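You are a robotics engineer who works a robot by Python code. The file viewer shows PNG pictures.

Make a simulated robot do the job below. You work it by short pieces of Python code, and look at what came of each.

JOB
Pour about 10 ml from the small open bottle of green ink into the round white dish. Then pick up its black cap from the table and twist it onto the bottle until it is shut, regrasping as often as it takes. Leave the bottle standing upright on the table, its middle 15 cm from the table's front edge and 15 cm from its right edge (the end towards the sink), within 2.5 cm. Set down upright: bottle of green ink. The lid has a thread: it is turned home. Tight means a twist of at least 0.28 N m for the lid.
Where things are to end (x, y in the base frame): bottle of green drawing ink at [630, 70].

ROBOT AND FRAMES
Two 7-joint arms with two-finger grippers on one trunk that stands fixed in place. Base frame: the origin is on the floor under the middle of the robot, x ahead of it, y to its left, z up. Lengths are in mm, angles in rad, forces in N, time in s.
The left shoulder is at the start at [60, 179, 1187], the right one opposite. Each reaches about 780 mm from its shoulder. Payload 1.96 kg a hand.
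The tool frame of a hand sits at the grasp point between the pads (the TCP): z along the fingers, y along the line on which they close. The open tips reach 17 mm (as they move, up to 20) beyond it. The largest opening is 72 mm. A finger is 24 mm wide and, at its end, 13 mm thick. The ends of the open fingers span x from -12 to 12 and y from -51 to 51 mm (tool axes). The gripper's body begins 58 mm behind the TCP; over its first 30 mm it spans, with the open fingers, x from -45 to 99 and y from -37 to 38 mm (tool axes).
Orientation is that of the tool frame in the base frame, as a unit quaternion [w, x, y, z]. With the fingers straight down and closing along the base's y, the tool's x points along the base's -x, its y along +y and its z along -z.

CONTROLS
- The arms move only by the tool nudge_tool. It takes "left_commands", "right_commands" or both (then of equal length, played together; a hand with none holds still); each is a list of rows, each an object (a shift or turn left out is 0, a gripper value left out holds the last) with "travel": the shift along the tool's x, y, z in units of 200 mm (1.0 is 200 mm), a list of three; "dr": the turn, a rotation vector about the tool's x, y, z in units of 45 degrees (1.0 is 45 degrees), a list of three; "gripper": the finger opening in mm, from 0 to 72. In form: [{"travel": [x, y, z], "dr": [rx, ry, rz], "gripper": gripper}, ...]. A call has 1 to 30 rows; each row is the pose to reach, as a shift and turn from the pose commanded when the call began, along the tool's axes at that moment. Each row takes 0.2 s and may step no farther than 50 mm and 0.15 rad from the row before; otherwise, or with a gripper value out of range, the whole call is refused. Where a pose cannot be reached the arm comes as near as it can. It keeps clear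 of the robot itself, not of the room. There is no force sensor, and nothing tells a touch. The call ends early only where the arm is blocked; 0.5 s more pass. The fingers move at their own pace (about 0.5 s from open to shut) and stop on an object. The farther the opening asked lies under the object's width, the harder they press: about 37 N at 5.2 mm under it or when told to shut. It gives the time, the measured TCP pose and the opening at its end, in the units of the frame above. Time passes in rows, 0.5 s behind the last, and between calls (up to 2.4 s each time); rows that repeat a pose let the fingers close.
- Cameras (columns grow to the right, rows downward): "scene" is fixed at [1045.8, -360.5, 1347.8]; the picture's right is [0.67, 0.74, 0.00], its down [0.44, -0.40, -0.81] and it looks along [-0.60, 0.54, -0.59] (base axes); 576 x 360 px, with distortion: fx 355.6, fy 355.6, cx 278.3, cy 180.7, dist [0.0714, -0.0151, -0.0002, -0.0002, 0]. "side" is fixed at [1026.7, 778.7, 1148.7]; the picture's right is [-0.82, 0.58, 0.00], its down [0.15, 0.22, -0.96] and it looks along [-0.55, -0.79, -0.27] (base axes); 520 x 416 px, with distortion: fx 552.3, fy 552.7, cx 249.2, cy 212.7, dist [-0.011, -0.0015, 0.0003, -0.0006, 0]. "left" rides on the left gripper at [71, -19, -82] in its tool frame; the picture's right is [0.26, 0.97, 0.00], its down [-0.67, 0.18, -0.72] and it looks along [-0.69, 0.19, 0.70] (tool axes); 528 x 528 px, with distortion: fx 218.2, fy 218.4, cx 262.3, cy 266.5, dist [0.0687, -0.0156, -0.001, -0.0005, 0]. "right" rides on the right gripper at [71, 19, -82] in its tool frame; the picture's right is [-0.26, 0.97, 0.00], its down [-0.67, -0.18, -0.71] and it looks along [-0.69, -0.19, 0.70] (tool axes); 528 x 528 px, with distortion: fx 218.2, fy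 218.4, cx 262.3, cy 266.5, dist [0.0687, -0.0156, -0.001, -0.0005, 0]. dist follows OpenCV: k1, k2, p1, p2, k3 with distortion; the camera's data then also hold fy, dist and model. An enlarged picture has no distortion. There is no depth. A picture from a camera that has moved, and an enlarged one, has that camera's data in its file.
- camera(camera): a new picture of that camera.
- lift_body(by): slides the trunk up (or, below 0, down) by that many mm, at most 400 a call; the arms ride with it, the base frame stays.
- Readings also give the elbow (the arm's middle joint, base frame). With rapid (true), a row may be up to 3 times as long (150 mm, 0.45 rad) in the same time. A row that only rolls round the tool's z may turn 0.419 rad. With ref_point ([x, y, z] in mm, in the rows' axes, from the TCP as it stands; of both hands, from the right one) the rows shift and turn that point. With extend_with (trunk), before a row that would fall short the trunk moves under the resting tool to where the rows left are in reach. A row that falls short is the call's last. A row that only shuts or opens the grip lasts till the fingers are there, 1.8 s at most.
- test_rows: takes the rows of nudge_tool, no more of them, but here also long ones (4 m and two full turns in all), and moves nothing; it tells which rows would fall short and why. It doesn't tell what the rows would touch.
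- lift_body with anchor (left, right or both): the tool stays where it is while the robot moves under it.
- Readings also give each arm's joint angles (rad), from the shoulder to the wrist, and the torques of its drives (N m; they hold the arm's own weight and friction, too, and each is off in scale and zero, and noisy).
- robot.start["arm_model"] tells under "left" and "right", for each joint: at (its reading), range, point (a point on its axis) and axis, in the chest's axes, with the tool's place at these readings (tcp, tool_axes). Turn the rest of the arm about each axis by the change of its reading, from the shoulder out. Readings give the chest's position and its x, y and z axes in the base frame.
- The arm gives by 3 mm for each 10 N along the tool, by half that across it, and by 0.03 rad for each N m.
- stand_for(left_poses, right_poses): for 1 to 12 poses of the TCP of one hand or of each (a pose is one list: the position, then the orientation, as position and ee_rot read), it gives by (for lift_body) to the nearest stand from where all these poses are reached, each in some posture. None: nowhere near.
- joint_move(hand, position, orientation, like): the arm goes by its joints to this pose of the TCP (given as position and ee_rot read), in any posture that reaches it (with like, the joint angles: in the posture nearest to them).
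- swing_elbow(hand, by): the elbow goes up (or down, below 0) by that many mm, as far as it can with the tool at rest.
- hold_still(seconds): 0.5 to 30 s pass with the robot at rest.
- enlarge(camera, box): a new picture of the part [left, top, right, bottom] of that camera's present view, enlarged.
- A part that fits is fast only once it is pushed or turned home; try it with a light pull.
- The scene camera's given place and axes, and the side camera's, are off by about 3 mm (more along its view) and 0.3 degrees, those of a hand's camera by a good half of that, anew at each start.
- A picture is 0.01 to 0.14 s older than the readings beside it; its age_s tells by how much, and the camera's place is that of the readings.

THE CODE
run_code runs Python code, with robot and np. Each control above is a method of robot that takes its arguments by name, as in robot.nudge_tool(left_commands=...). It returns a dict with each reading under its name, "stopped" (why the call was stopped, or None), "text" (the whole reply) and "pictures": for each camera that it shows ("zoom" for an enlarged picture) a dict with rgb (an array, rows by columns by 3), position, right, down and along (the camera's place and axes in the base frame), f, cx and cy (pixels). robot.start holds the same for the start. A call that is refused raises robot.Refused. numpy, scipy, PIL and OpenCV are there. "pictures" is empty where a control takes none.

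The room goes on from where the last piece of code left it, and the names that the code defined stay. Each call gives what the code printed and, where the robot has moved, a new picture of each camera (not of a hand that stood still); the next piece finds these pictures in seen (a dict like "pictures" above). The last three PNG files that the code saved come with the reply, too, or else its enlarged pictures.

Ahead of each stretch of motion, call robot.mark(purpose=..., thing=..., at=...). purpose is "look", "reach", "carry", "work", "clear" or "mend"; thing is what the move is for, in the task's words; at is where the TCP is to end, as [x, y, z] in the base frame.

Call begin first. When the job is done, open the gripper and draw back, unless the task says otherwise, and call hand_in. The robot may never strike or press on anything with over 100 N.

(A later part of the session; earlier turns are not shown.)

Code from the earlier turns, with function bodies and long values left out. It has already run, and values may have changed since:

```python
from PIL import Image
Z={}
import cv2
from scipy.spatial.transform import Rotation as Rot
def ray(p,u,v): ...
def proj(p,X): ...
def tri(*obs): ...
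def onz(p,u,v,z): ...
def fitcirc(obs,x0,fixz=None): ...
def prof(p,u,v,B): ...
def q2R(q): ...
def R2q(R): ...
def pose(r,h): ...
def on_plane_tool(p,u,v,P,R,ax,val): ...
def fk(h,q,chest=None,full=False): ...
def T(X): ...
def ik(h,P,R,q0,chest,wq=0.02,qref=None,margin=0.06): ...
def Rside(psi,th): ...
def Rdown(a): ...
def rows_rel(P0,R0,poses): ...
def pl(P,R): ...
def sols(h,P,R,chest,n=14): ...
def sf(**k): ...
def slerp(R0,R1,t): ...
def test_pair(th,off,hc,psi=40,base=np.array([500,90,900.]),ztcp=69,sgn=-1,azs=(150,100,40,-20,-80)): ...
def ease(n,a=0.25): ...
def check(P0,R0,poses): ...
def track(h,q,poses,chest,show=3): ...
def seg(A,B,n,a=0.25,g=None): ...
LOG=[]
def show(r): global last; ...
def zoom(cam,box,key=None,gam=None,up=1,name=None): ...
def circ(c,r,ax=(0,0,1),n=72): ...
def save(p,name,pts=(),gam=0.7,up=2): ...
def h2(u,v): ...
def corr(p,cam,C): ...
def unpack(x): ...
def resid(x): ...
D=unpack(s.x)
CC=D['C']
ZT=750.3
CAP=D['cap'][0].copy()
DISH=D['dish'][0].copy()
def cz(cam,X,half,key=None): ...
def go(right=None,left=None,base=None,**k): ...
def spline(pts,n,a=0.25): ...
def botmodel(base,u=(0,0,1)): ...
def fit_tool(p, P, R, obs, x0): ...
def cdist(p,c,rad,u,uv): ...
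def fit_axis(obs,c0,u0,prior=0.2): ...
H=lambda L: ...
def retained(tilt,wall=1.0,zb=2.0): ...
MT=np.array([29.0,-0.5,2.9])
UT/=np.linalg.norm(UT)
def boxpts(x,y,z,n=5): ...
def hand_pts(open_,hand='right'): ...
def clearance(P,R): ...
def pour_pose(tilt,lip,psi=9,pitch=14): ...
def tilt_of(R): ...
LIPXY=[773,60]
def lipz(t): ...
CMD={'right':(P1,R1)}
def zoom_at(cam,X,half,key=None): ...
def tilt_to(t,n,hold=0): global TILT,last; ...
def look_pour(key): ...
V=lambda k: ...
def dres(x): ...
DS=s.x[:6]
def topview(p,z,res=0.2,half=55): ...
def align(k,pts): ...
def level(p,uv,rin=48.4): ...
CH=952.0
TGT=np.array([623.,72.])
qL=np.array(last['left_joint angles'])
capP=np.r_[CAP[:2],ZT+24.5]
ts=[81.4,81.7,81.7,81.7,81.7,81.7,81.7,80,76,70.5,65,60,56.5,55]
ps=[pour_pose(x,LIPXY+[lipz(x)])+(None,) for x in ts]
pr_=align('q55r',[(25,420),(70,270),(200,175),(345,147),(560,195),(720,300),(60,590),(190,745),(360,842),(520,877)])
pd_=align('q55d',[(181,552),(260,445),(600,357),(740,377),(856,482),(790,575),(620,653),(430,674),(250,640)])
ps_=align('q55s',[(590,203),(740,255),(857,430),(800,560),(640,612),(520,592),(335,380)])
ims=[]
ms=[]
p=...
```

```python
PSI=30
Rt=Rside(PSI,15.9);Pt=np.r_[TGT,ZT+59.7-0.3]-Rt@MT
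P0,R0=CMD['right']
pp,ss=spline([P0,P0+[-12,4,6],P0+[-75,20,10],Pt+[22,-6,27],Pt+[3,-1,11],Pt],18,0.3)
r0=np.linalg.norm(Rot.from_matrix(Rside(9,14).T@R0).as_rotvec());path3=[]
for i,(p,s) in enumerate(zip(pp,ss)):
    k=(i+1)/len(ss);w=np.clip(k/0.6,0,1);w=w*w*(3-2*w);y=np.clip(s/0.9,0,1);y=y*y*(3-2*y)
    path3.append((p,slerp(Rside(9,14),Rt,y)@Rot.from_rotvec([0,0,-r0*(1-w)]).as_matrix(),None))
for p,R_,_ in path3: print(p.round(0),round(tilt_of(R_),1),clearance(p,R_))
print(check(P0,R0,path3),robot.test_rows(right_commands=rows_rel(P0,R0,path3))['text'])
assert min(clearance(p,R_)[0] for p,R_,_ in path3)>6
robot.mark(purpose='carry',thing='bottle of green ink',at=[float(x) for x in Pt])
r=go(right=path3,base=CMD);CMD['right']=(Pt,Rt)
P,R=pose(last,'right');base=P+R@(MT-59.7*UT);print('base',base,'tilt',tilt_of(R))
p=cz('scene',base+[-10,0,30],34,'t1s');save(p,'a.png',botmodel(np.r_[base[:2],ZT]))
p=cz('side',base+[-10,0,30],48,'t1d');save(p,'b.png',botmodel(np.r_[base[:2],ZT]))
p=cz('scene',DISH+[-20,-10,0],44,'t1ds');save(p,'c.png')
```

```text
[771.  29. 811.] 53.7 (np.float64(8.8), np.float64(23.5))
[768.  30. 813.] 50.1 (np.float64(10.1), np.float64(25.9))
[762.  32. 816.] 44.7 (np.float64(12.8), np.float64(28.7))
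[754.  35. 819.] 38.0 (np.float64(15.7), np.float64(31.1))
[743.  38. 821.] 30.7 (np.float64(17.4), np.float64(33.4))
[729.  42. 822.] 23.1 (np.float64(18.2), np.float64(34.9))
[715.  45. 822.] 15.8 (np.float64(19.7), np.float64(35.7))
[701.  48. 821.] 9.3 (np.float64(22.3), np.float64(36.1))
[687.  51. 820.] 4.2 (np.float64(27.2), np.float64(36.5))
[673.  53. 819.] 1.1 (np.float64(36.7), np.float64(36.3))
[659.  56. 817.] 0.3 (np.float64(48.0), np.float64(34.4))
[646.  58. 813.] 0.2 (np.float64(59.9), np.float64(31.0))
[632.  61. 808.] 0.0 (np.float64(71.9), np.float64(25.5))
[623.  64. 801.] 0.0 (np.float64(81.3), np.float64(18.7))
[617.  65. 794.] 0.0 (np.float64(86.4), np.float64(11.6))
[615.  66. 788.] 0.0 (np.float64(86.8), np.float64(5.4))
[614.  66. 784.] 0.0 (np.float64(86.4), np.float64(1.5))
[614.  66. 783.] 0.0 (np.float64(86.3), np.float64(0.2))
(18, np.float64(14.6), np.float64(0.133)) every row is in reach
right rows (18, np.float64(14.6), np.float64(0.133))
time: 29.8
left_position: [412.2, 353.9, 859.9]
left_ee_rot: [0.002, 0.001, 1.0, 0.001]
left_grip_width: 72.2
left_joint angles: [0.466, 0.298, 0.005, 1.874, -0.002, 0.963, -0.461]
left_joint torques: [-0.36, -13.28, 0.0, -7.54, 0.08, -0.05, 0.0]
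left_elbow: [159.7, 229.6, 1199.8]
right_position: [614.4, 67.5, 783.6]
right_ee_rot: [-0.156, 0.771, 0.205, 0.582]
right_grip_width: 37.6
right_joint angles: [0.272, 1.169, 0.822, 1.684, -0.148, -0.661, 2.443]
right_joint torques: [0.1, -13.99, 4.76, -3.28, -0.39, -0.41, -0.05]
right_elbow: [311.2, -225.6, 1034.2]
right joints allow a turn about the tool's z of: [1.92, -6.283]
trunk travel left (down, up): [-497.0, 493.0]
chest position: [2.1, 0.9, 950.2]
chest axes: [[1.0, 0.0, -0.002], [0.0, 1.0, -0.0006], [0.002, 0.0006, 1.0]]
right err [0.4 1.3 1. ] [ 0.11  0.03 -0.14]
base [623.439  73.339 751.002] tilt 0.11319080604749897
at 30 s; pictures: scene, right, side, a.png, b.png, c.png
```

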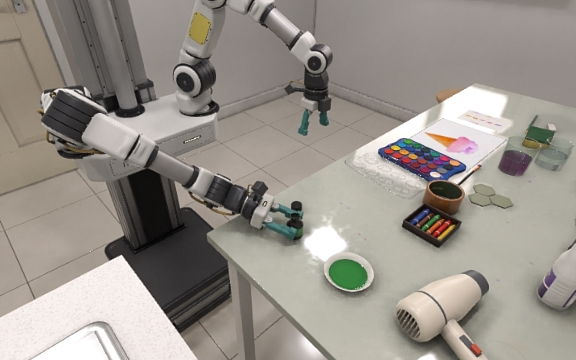

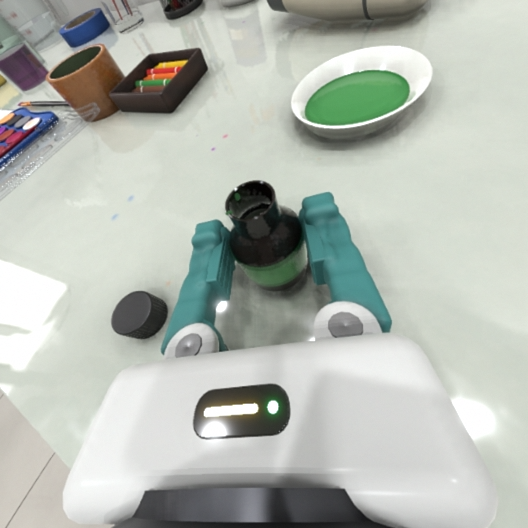

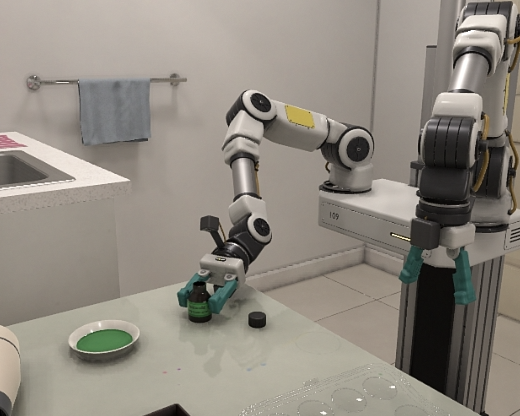

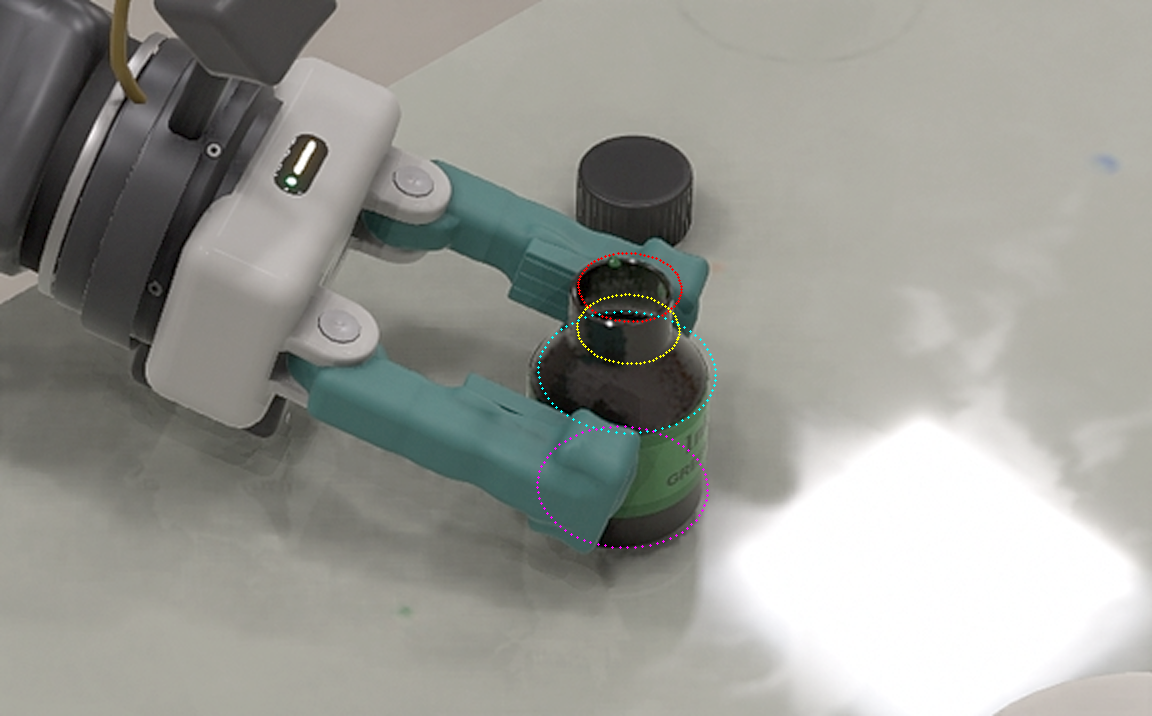

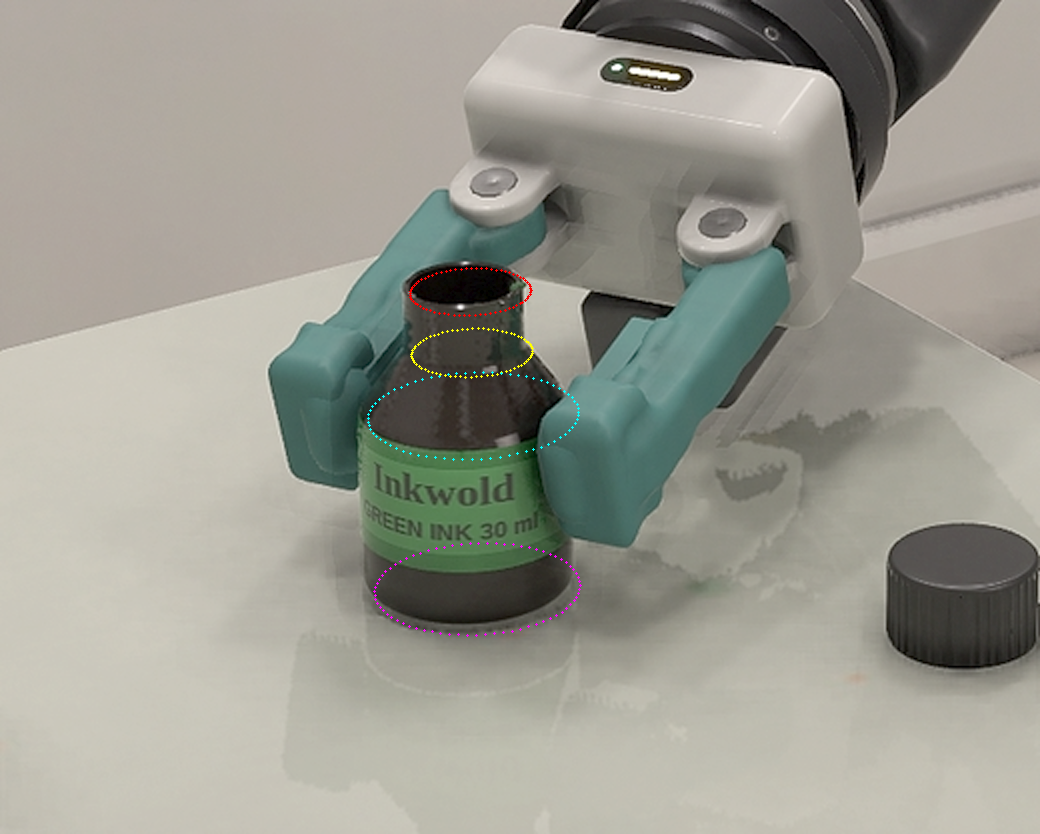

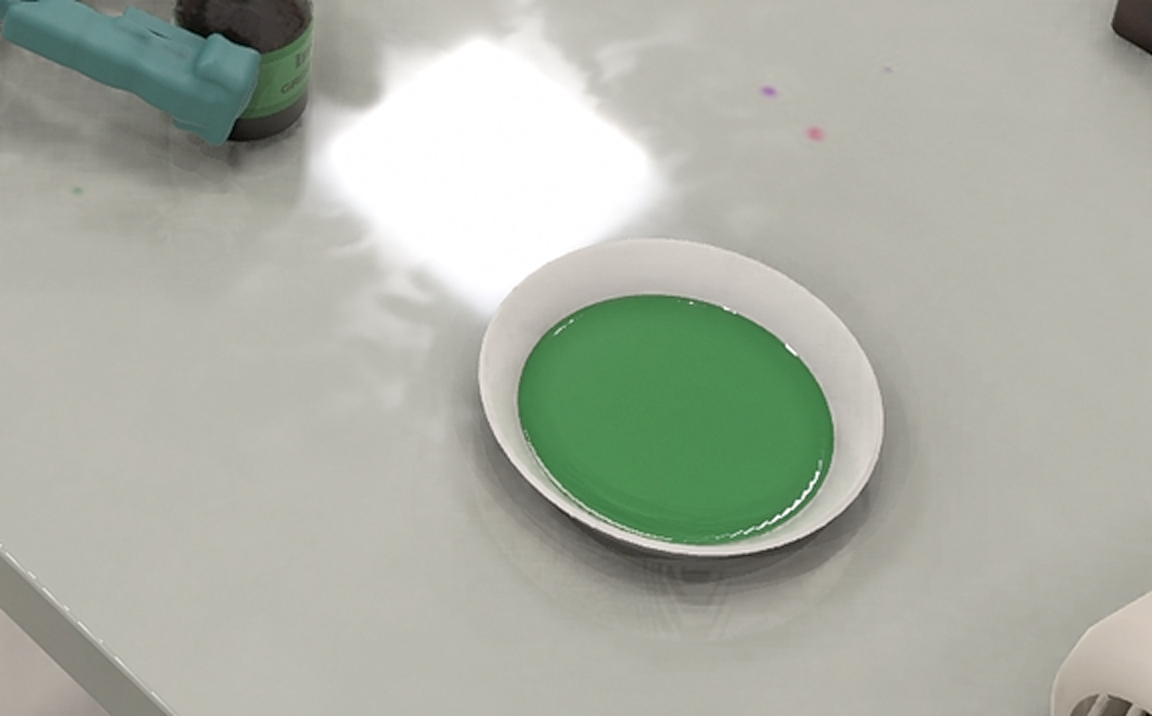

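```python
p1=cz('scene',DISH+[0,0,-4],30,'u1s');p2=cz('side',DISH+[0,0,-4],34,'u1d');p3=cz('right',DISH+[0,0,-4],80,'u1r')
save(p1,'a.png');save(p2,'b.png');save(p3,'c.png')
from scipy.ndimage import map_coordinates
def edge_pts(p,c,rad,score,angs,w=2.5):
    out=[]
    for a in angs:
        rr=np.linspace(rad-w,rad+w,101);X=np.array(c)+np.outer(rr,[np.cos(a),np.sin(a),0]);uv=proj(p,X)
        v=map_coordinates(score,[uv[:,1],uv[:,0]],order=1,mode='nearest');g=np.abs(np.gradient(np.convolve(v,np.ones(7)/7,'same')));g[:6]=0;g[-6:]=0
        i=np.argmax(g);lo=max(i-8,0);hi=i+9;ww=g[lo:hi]**2
        out.append((a,(rr[lo:hi]@ww)/ww.sum(),g[i],(uv[lo:hi].T@ww)/ww.sum()))
    return out
for p in (p1,p2,p3):
    a=p['rgb'].astype(float);gs=(a[...,1]-(a[...,0]+a[...,2])/2)
    e=edge_pts(p,np.r_[DS[:2],DS[4]+2.1],39.6,gs,np.radians(np.arange(0,360,20)),w=4)
    print([round(x[1],1) for x in e])
```

```text
[np.float64(37.5), np.float64(38.7), np.float64(38.5), np.float64(38.4), np.float64(37.7), np.float64(38.6), np.float64(38.9), np.float64(39.3), np.float64(39.6), np.float64(40.0), np.float64(40.2), np.float64(40.4), np.float64(40.4), np.float64(39.2), np.float64(39.2), np.float64(40.4), np.float64(39.8), np.float64(39.5)]
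[np.float64(37.2), np.float64(40.8), np.float64(38.2), np.float64(42.0), np.float64(41.9), np.float64(40.8), np.float64(42.9), np.float64(36.3), np.float64(39.1), np.float64(40.1), np.float64(40.7), np.float64(41.4), np.float64(41.8), np.float64(41.8), np.float64(41.7), np.float64(41.2), np.float64(40.6), np.float64(39.8)]
[np.float64(41.1), np.float64(41.3), np.float64(43.1), np.float64(42.9), np.float64(42.2), np.float64(40.7), np.float64(38.8), np.float64(37.0), np.float64(41.0), np.float64(36.8), np.float64(42.8), np.float64(42.1), np.float64(42.4), np.float64(36.9), np.float64(39.4), np.float64(41.2), np.float64(42.7), np.float64(43.1)]
at 30 s; pictures: a.png, b.png, c.png
```

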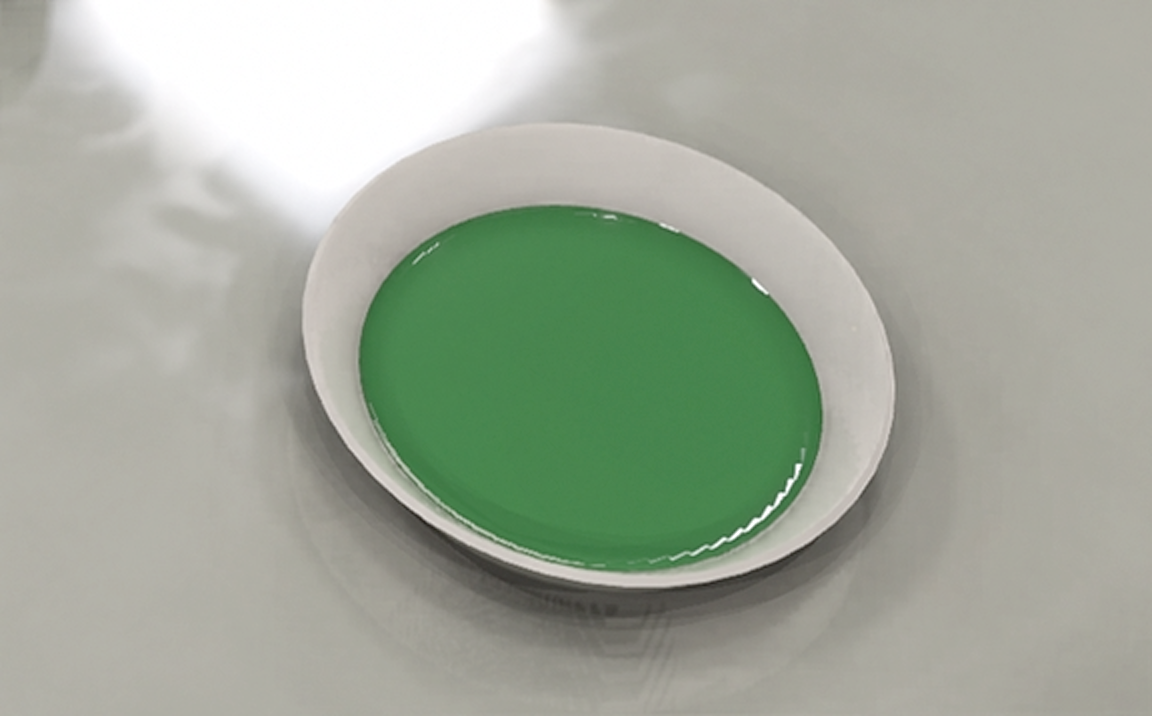

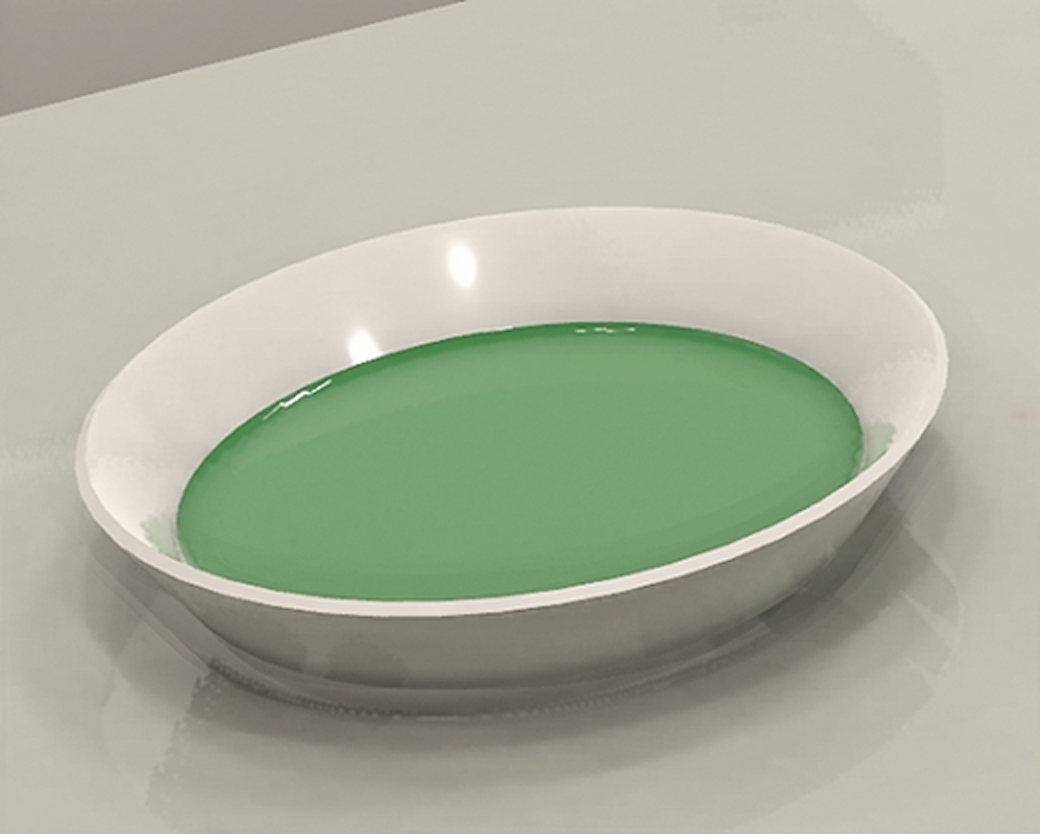

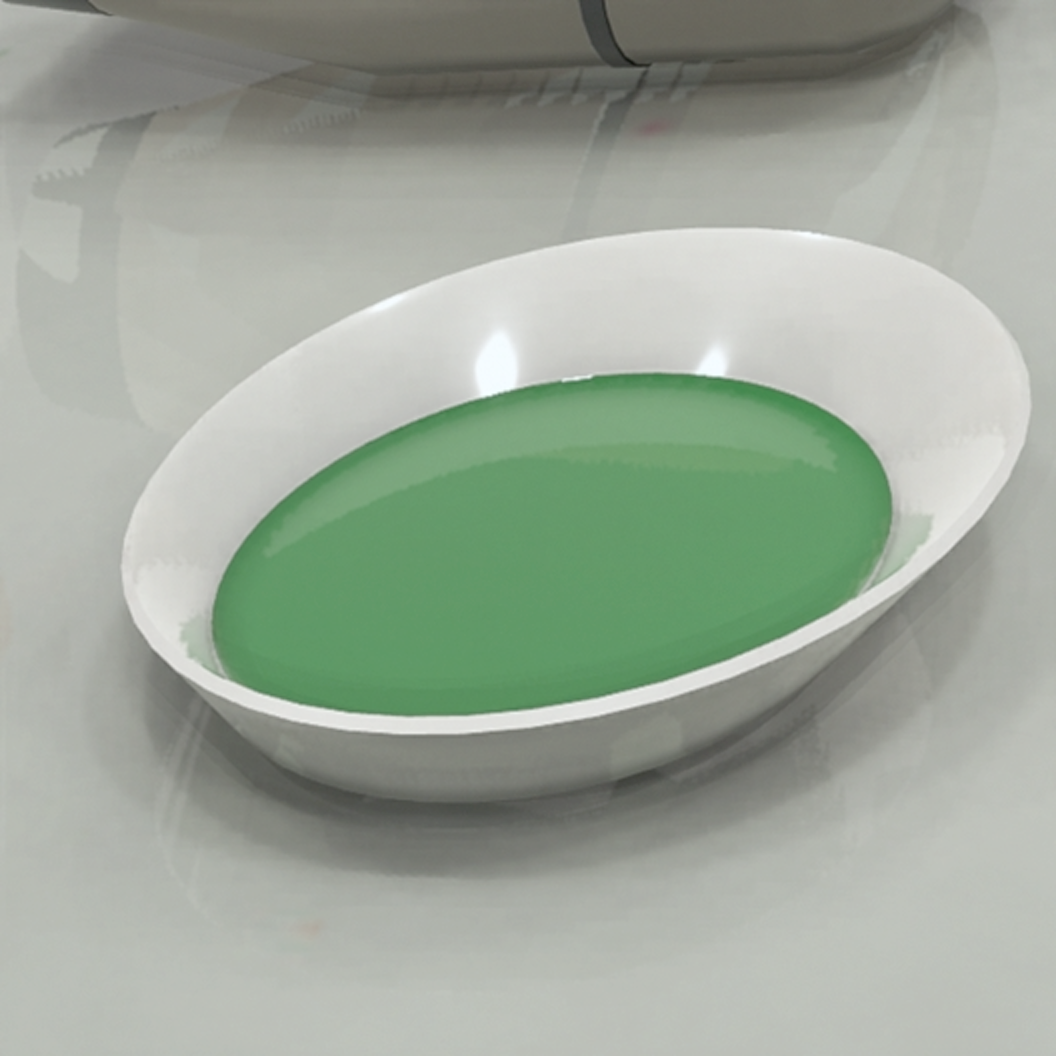

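```python
def lev_az(p,pts):
    out=[]
    for a in pts:
        l=level(p,a);q=onz(p,*a,DS[4]+(l if l==l else 0));out.append((round(np.degrees(np.arctan2(q[1]-DS[1],q[0]-DS[0]))%360),round(l,2)))
    return [(int(a),float(b)) for a,b in out]
print('side empty',lev_az(V('p50d'),H([(370,560),(470,523),(590,508),(720,530)])),lev_az(corr(Z['d2'],'side',CC),[(200,152),(290,137),(350,146)]))
print('side full',lev_az(p2,H([(260,416),(400,351),(500,329),(600,322),(720,335),(820,378)])))
print('scene empty',lev_az(V('p50s'),H([(620,312),(720,370),(765,470)])),lev_az(corr(Z['s2'],'scene',CC),[(205,143),(268,124),(350,146),(399,218)]))
print('scene full',lev_az(p1,H([(359,355),(410,256),(550,205),(700,243),(790,322),(822,405)])))
P,R=pose(last,'right')
c2,u2,f=fit_axis([(V('t1s'),0,11,H([(570,290),(621,256),(673,290)])),(V('t1d'),0,11,H([(402,286),(462,262),(523,285),(462,309)])),(V('t1d'),24.4,19.3,H([(400,445),(462,449),(520,446)])),(V('t1d'),59.2,19,H([(390,609),(465,623),(545,606)])),(V('t1s'),59.2,19,H([(620,544),(670,533),(697,508)]))],[623,72,811],[0,0,1],prior=0.01)
print('mouth by fixed cams',c2,u2)
hp,e=tri((V('t1s'),*h2(340,326)),(V('t1d'),*h2(494,182)));hm,e2=tri((V('t1s'),*h2(413,181)),(V('t1d'),*h2(724,221)))
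print('hinge seen - predicted',hp-(P+R@D['h+']),hm-(P+R@D['h-']),e,e2)
for l in LOG: print(l['time'],l['right_joint torques'])
```

```text
side empty [(296, 0.39), (267, 0.11), (236, 0.05), (196, 0.25)] [(275, 0.29), (236, 0.34), (207, -0.09)]
side full [(301, 2.47), (271, 2.81), (254, 2.87), (236, 2.79), (213, 2.56), (187, 2.15)]
scene empty [(117, -0.34), (79, -0.68), (38, -1.23)] [(181, 0.03), (141, -0.8), (94, -0.76), (40, -0.75)]
scene full [(222, 3.13), (184, 1.99), (140, 1.86), (100, 1.39), (68, 1.15), (40, 1.15)]
mouth by fixed cams [623.481  70.931 810.705] [ 0.015 -0.007  1.   ]
hinge seen - predicted [ 1.597 -0.732 -0.308] [ 1.417 -1.026 -0.212] [0.1, 0.1] [0.2, 0.2]
2.4 [0.75, -15.89, 4.78, -4.41, -0.59, -0.69, -0.01]
5.8 [0.19, -16.07, 4.81, -4.87, -0.52, -0.67, -0.06]
8.4 [0.94, -18.9, 3.79, -5.14, -0.37, -0.64, -0.12]
10.5 [0.56, -19.71, 4.57, -5.25, -0.54, -0.75, -0.07]
15.2 [0.64, -21.74, 0.29, -7.36, -0.25, -0.81, -0.11]
17.0 [0.1, -21.03, -0.29, -7.71, -0.17, -1.0, -0.1]
19.0 [0.61, -21.19, -0.47, -7.64, -0.26, -0.92, 0.01]
22.6 [0.59, -20.89, -1.07, -7.31, -0.13, -1.02, -0.02]
25.9 [0.75, -21.15, 0.38, -7.29, -0.32, -0.88, -0.03]
29.8 [0.1, -13.99, 4.76, -3.28, -0.39, -0.41, -0.05]
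at 30 s; pictures: none, as the robot has not moved
```

```python
from scipy.spatial import cKDTree
CH=950.2;MOUTH=np.array([623.5,70.9,810.3])
PRt,RRt=pose(last,'right');PRt=PRt+[1.0,-1.2,-0.3]
def dense_hand(open_,hand):
    w=open_/2;sg=1 if hand=='right' else -1;L=[]
    for s in (1,-1):
        for z in np.linspace(-50,20,36):
            t=(z+50)/62;yo=35+(w+14-35)*t;yi=17+(w-17)*t;hx=12 if z>5 else 8.5
            L+=[[x,s*y,z] for x in np.linspace(-hx,hx,7) for y in np.linspace(yi,yo,5)]
    L=[np.array(L),boxpts((-24,24),(-37,37),(-88,-58),16),boxpts((-45,-25),(-16,16),(-90,-56),12)]
    L+=[circ([0,0,z],r) for z,r in [(-95,40),(-105,40),(-120,40),(-135,46),(-150,48),(-170,50),(-188,50),(-215,50)]]
    rt=np.array([-.26,.97*sg,0]);upv=np.array([.67,.18*sg,.71]);bk=np.array([.69,.19*sg,-.70])
    g=boxpts((-12.5,12.5),(-12.5,12.5),(0,25),9);L.append(np.array([71,19*sg,-82])+g@np.stack([rt,upv,bk]))
    L.append(np.linspace([38,10*sg,-100],[75,20*sg,-95],10));L.append(np.linspace([38,5*sg,-120],[82,20*sg,-118],10))
    return np.vstack(L)
RH=PRt+dense_hand(38,'right')@RRt.T
ptsR=fk('right',last['right_joint angles'],CH,True)[2]
TR=cKDTree(np.vstack([RH]))
def gap(P,R,o):
    Lp=dense_hand(o,'left');d,i=TR.query(P+Lp@R.T);j=np.argmin(d)
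    return round(float(d[j]),1),Lp[j].round(0).tolist()
AZ0=135
capP=np.r_[CAP[:2],ZT+24.5];Lpre=capP+[0,4,42]
qL=np.array(last['left_joint angles'])
qLp,e,a=ik('left',Lpre,Rdown(AZ0),[0.45,0.86,0.85,1.37,2.45,-1.18,2.77],CH,wq=0.02);print(qLp,e)
for t in np.linspace(0,1,11):
    p,Tm,pts,_=fk('left',qL+(qLp-qL)*t,CH,True);X=p+dense_hand(72,'left')@Tm.T
    print(p.round(0),Tm[:,2].round(2),'gap',gap(p,Tm,72)[0],'low',X[:,2].min().round(0))
print('cap grasp',gap(capP,Rdown(AZ0),45))
q=qLp
for az in range(135,-130,-20):
    Pz=np.r_[MOUTH[:2],ZT+72];q,e,a=ik('left',Pz,Rdown(az),q,CH,wq=0.05)
    print(az,gap(Pz,Rdown(az),27),gap(Pz,Rdown(az),38)[0],q.round(2),round(e,1))
```

```text
[ 0.437  0.92   0.826  1.322  2.461 -1.19   2.795] 2.2456553498585242e-05
[411. 352. 863.] [ 0.01  0.   -1.  ] gap 262.7 low 843.0
[488. 313. 863.] [ 0.28 -0.09 -0.95] gap 194.8 low 830.0
[555. 281. 875.] [ 0.52 -0.15 -0.84] gap 163.2 low 830.0
[608. 261. 893.] [ 0.7  -0.13 -0.7 ] gap 158.2 low 842.0
[646. 252. 908.] [ 0.81 -0.05 -0.59] gap 135.0 low 855.0
[668. 253. 912.] [ 0.84  0.07 -0.53] gap 143.6 low 870.0
[673. 254. 901.] [ 0.8   0.2  -0.57] gap 153.7 low 879.0
[663. 248. 878.] [ 0.69  0.28 -0.67] gap 133.6 low 840.0
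[638. 228. 850.] [ 0.5   0.28 -0.82] gap 109.4 low 805.0
[603. 192. 826.] [ 0.27  0.18 -0.95] gap 77.9 low 789.0
[560. 144. 817.] [ 0.  0. -1.] gap 32.6 low 797.0
cap grasp (25.2, [-24.0, -37.0, -58.0])
135 (6.2, [-12.0, -27.0, 20.0]) 4.6 [ 0.05  1.22  0.78  0.63  2.42 -1.46  2.74] 0.0
115 (6.6, [12.0, -27.0, 20.0]) 4.8 [ 0.05  1.23  0.81  0.63  2.39 -1.46  2.39] 0.0
95 (6.6, [8.0, -27.0, 20.0]) 4.7 [ 0.06  1.24  0.84  0.63  2.35 -1.47  2.05] 0.0
75 (6.8, [-4.0, -27.0, 20.0]) 4.4 [ 0.07  1.25  0.88  0.63  2.32 -1.47  1.71] 0.0
55 (6.3, [-12.0, -27.0, 20.0]) 5.7 [ 0.08  1.25  0.91  0.63  2.29 -1.48  1.37] 0.0
35 (8.4, [-12.0, -27.0, 20.0]) 8.4 [ 0.08  1.26  0.94  0.63  2.26 -1.49  1.02] 0.0
15 (7.3, [-12.0, 27.0, 20.0]) 7.1 [ 0.09  1.27  0.97  0.63  2.24 -1.49  0.68] 0.0
-5 (6.3, [-12.0, 27.0, 20.0]) 4.9 [ 0.09  1.28  0.99  0.63  2.21 -1.5   0.33] 0.0
-25 (7.0, [0.0, 27.0, 20.0]) 4.9 [ 0.1   1.28  1.02  0.63  2.18 -1.51 -0.01] 0.0
-45 (6.2, [12.0, 27.0, 20.0]) 4.6 [ 0.1   1.29  1.05  0.63  2.16 -1.51 -0.35] 0.0
-65 (6.6, [-12.0, 27.0, 20.0]) 4.8 [ 0.11  1.3   1.07  0.63  2.13 -1.52 -0.7 ] 0.0
-85 (6.6, [-8.0, 27.0, 20.0]) 4.7 [ 0.11  1.31  1.1   0.63  2.11 -1.52 -1.04] 0.0
-105 (6.8, [4.0, 27.0, 20.0]) 4.4 [ 0.12  1.31  1.12  0.63  2.09 -1.53 -1.39] 0.0
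-125 (4.0, [81.0, -9.0, -75.0]) 4.0 [ 0.12  1.32  1.14  0.63  2.06 -1.54 -1.74] 0.0
at 30 s; pictures: none, as the robot has not moved
```

```python
robot.mark(purpose='reach',thing='black cap',at=[float(x) for x in capP])
r=robot.joint_move(hand='left',position=[float(x) for x in Lpre],orientation=[float(x) for x in R2q(Rdown(AZ0))],like=[float(x) for x in qLp])
show(r);CMD['left']=(Lpre,Rdown(AZ0))
capmodel=lambda c,u=np.array([0,0,1.]):[circ(c,13.6,u),circ(c-15*u,13.6,u)]
p=cz('left',CAP-[0,0,7],45,'c1l');save(p,'a.png',capmodel(CAP),gam=0.5)
P,R=pose(last,'left')
p=cz('scene',P+[0,0,-2],38,'c1s');save(p,'b.png',capmodel(CAP))
p=cz('side',P+[0,0,0],58,'c1d');save(p,'c.png',capmodel(CAP))
ST4=dict(last)
```

```text
time: 34.9
left_position: [559.4, 143.7, 815.9]
left_ee_rot: [0.002, 0.382, 0.924, 0.001]
left_grip_width: 72.2
left_joint angles: [0.436, 0.906, 0.819, 1.335, 2.47, -1.178, 2.794]
left_joint torques: [-0.14, -18.75, 3.46, -6.19, 0.05, -0.01, -0.01]
left_elbow: [276.2, 253.3, 1099.1]
right_position: [614.6, 65.7, 783.5]
right_ee_rot: [-0.156, 0.772, 0.205, 0.581]
right_grip_width: 37.6
right_joint angles: [0.274, 1.171, 0.822, 1.686, -0.152, -0.663, 2.443]
right_joint torques: [0.66, -12.98, 3.84, -3.17, -0.14, -0.26, -0.09]
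right_elbow: [311.2, -225.6, 1034.2]
trunk travel left (down, up): [-497.0, 493.0]
chest position: [3.3, 0.3, 950.9]
chest axes: [[1.0, 0.0, -0.0021], [0.0, 1.0, -0.0003], [0.0021, 0.0003, 1.0]]
at 35 s; pictures: scene, left, side, a.png, b.png, c.png
```

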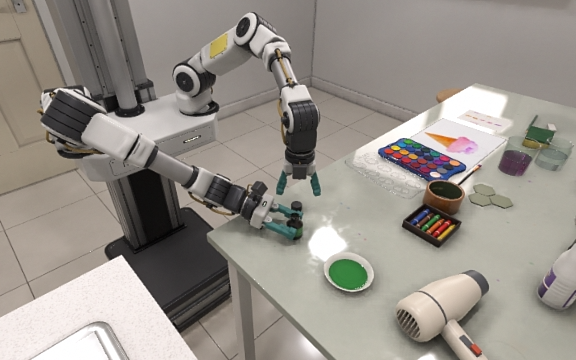

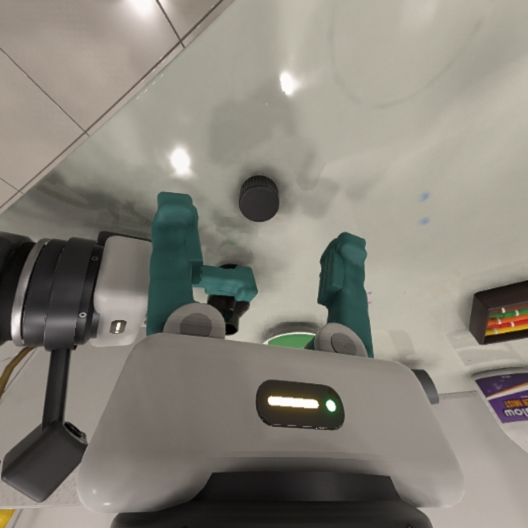

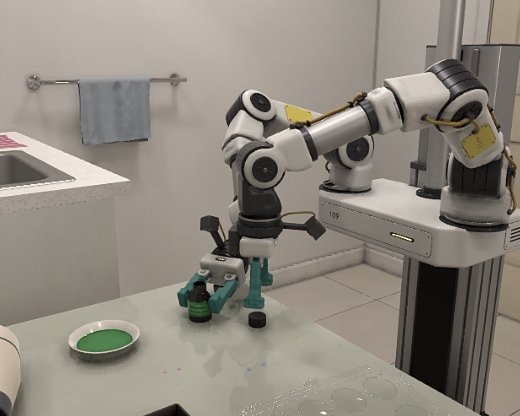

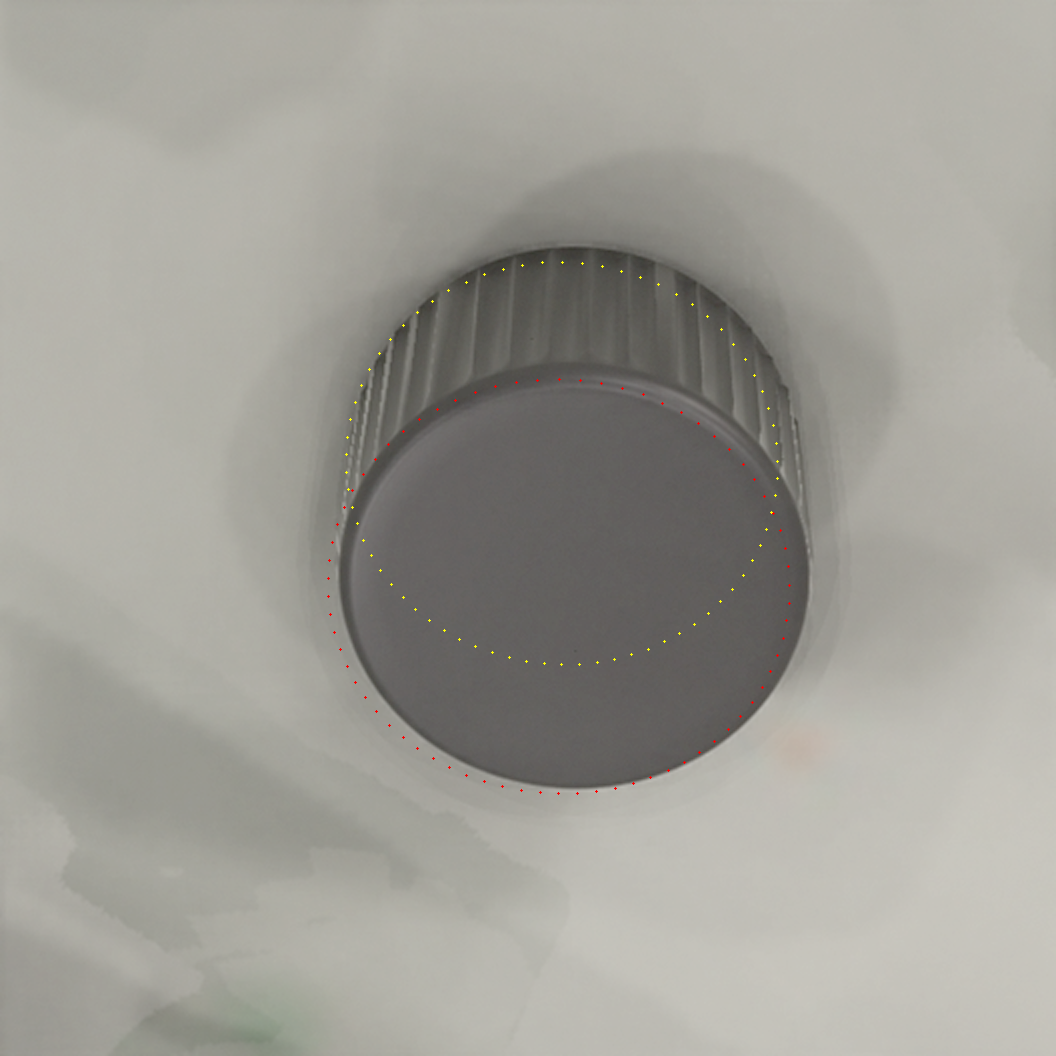

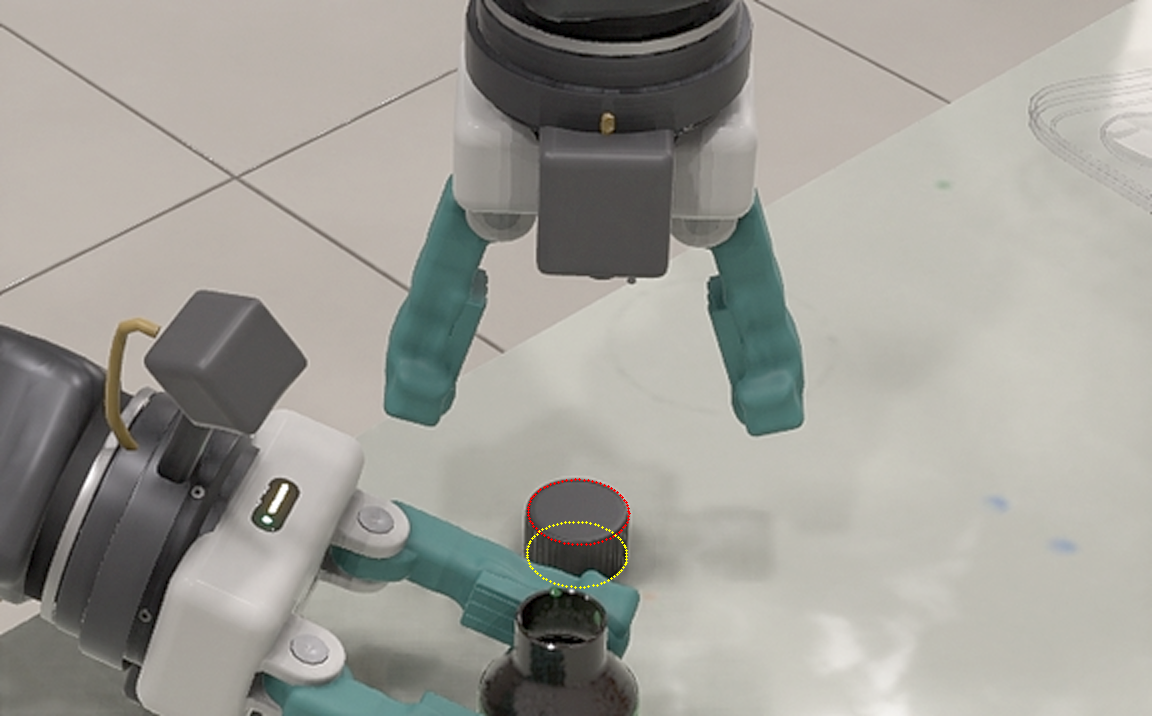

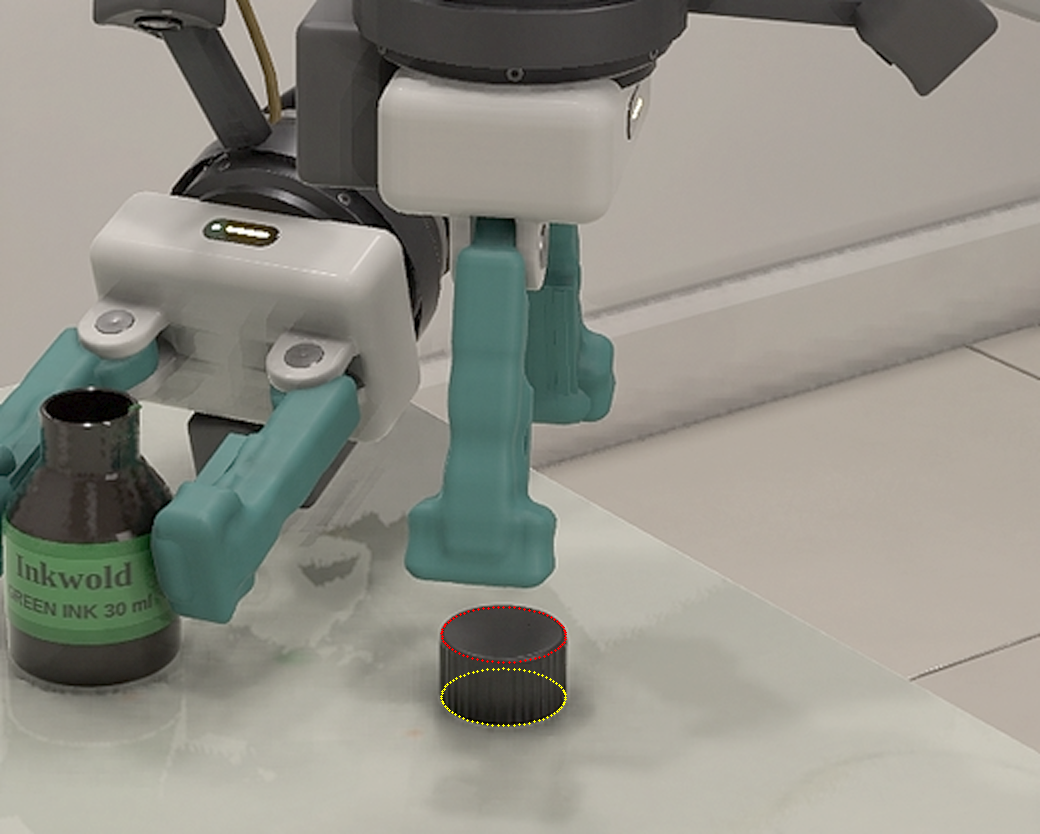

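```python
P,R=pose(last,'left')
print('scene',[on_plane_tool(V('c1s'),*h2(*a),P,R,0,-11).round(1) for a in [(386,412),(436,425),(751,435),(803,425),(538,268),(668,272)]])
print('side',[on_plane_tool(V('c1d'),*h2(*a),P,R,1,50).round(1) for a in [(407,545),(556,550),(480,584)]])
pl_=corr(Z['c1l'],'left',CC)
c,u,f=fit_axis([(pl_,0.7,13.7,H([(339,580),(380,705),(480,772),(580,789),(700,757),(790,660),(810,570)])),(pl_,15.2,13.7,H([(450,283),(570,246),(690,277),(770,355)]))],CAP,[0,0,1],prior=0.002)
print(c,f,'tool',R.T@(c-P),'fixed cams: tool',R.T@(CAP-P))
```

```text
scene [array([-11. , -53.8,  11.8]), array([-11. , -40.7,  15.7]), array([-11. ,  41.7,  16.3]), array([-11. ,  55. ,  12.5]), array([-11. , -14.9, -35.7]), array([-11. ,  17.9, -35.4])]
side [array([-15.1,  50. ,   6.7]), array([15.6, 50. ,  5.3]), array([ 0.1, 50. , 14.1])]
[558.592 141.454 768.662] [ 0.2  -0.26 -0.04  0.01  0.02  0.11  0.01  0.07 -0.05 -0.04 -0.04 -0.    0.  ] tool [-0.875 -2.32  47.233] fixed cams: tool [-3.097 -2.676 50.389]
at 35 s; pictures: none, as the robot has not moved
```

```python
capC=np.array([560.0,139.0,775.9]);RA=Rdown(AZ0)
ps=[(Lpre+(capC-Lpre)*s,RA,72-30*min(1,s*1.2)) for s in ease(6,0.35)]+[(capC,RA,34),(capC,RA,27),(capC,RA,18),(capC,RA,18)]
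robot.mark(purpose='reach',thing='black cap',at=[float(x) for x in capC])
r=go(left=ps,base=CMD);CMD['left']=(capC,RA)
p=cz('left',CAP-[0,0,7],60,'c2l');save(p,'a.png',gam=0.5)
p=cz('right',CAP-[0,0,0],70,'c2r');save(p,'b.png',gam=0.6)
p=cz('side',CAP+[0,0,10],36,'c2d');save(p,'c.png',capmodel(CAP))
ST5=dict(last)
```

```text
left rows (10, np.float64(10.5), 0)
time: 37.8
left_position: [560.7, 139.4, 775.6]
left_ee_rot: [-0.001, 0.382, 0.924, 0.0]
left_grip_width: 27.2
left_joint angles: [0.403, 0.976, 0.777, 1.342, 2.433, -1.107, 2.824]
left_joint torques: [-0.12, -19.18, 3.51, -5.66, 0.04, -0.02, -0.03]
left_elbow: [287.9, 251.1, 1083.0]
right_position: [614.8, 65.7, 783.5]
right_ee_rot: [-0.156, 0.772, 0.205, 0.581]
right_grip_width: 37.6
right_joint angles: [0.274, 1.171, 0.822, 1.686, -0.152, -0.663, 2.443]
right_joint torques: [0.61, -12.94, 4.15, -3.17, -0.13, -0.26, -0.05]
right_elbow: [311.2, -225.6, 1034.2]
left joints allow a turn about the tool's z of: [5.934, -0.349]
trunk travel left (down, up): [-497.0, 493.0]
chest position: [3.4, 0.3, 950.8]
chest axes: [[1.0, 0.0, -0.0022], [0.0, 1.0, -0.0003], [0.0022, 0.0003, 1.0]]
left err [ 0.7  0.4 -0.3] [0.04 0.11 0.08]
at 38 s; pictures: scene, left, side, a.png, b.png, c.png
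```

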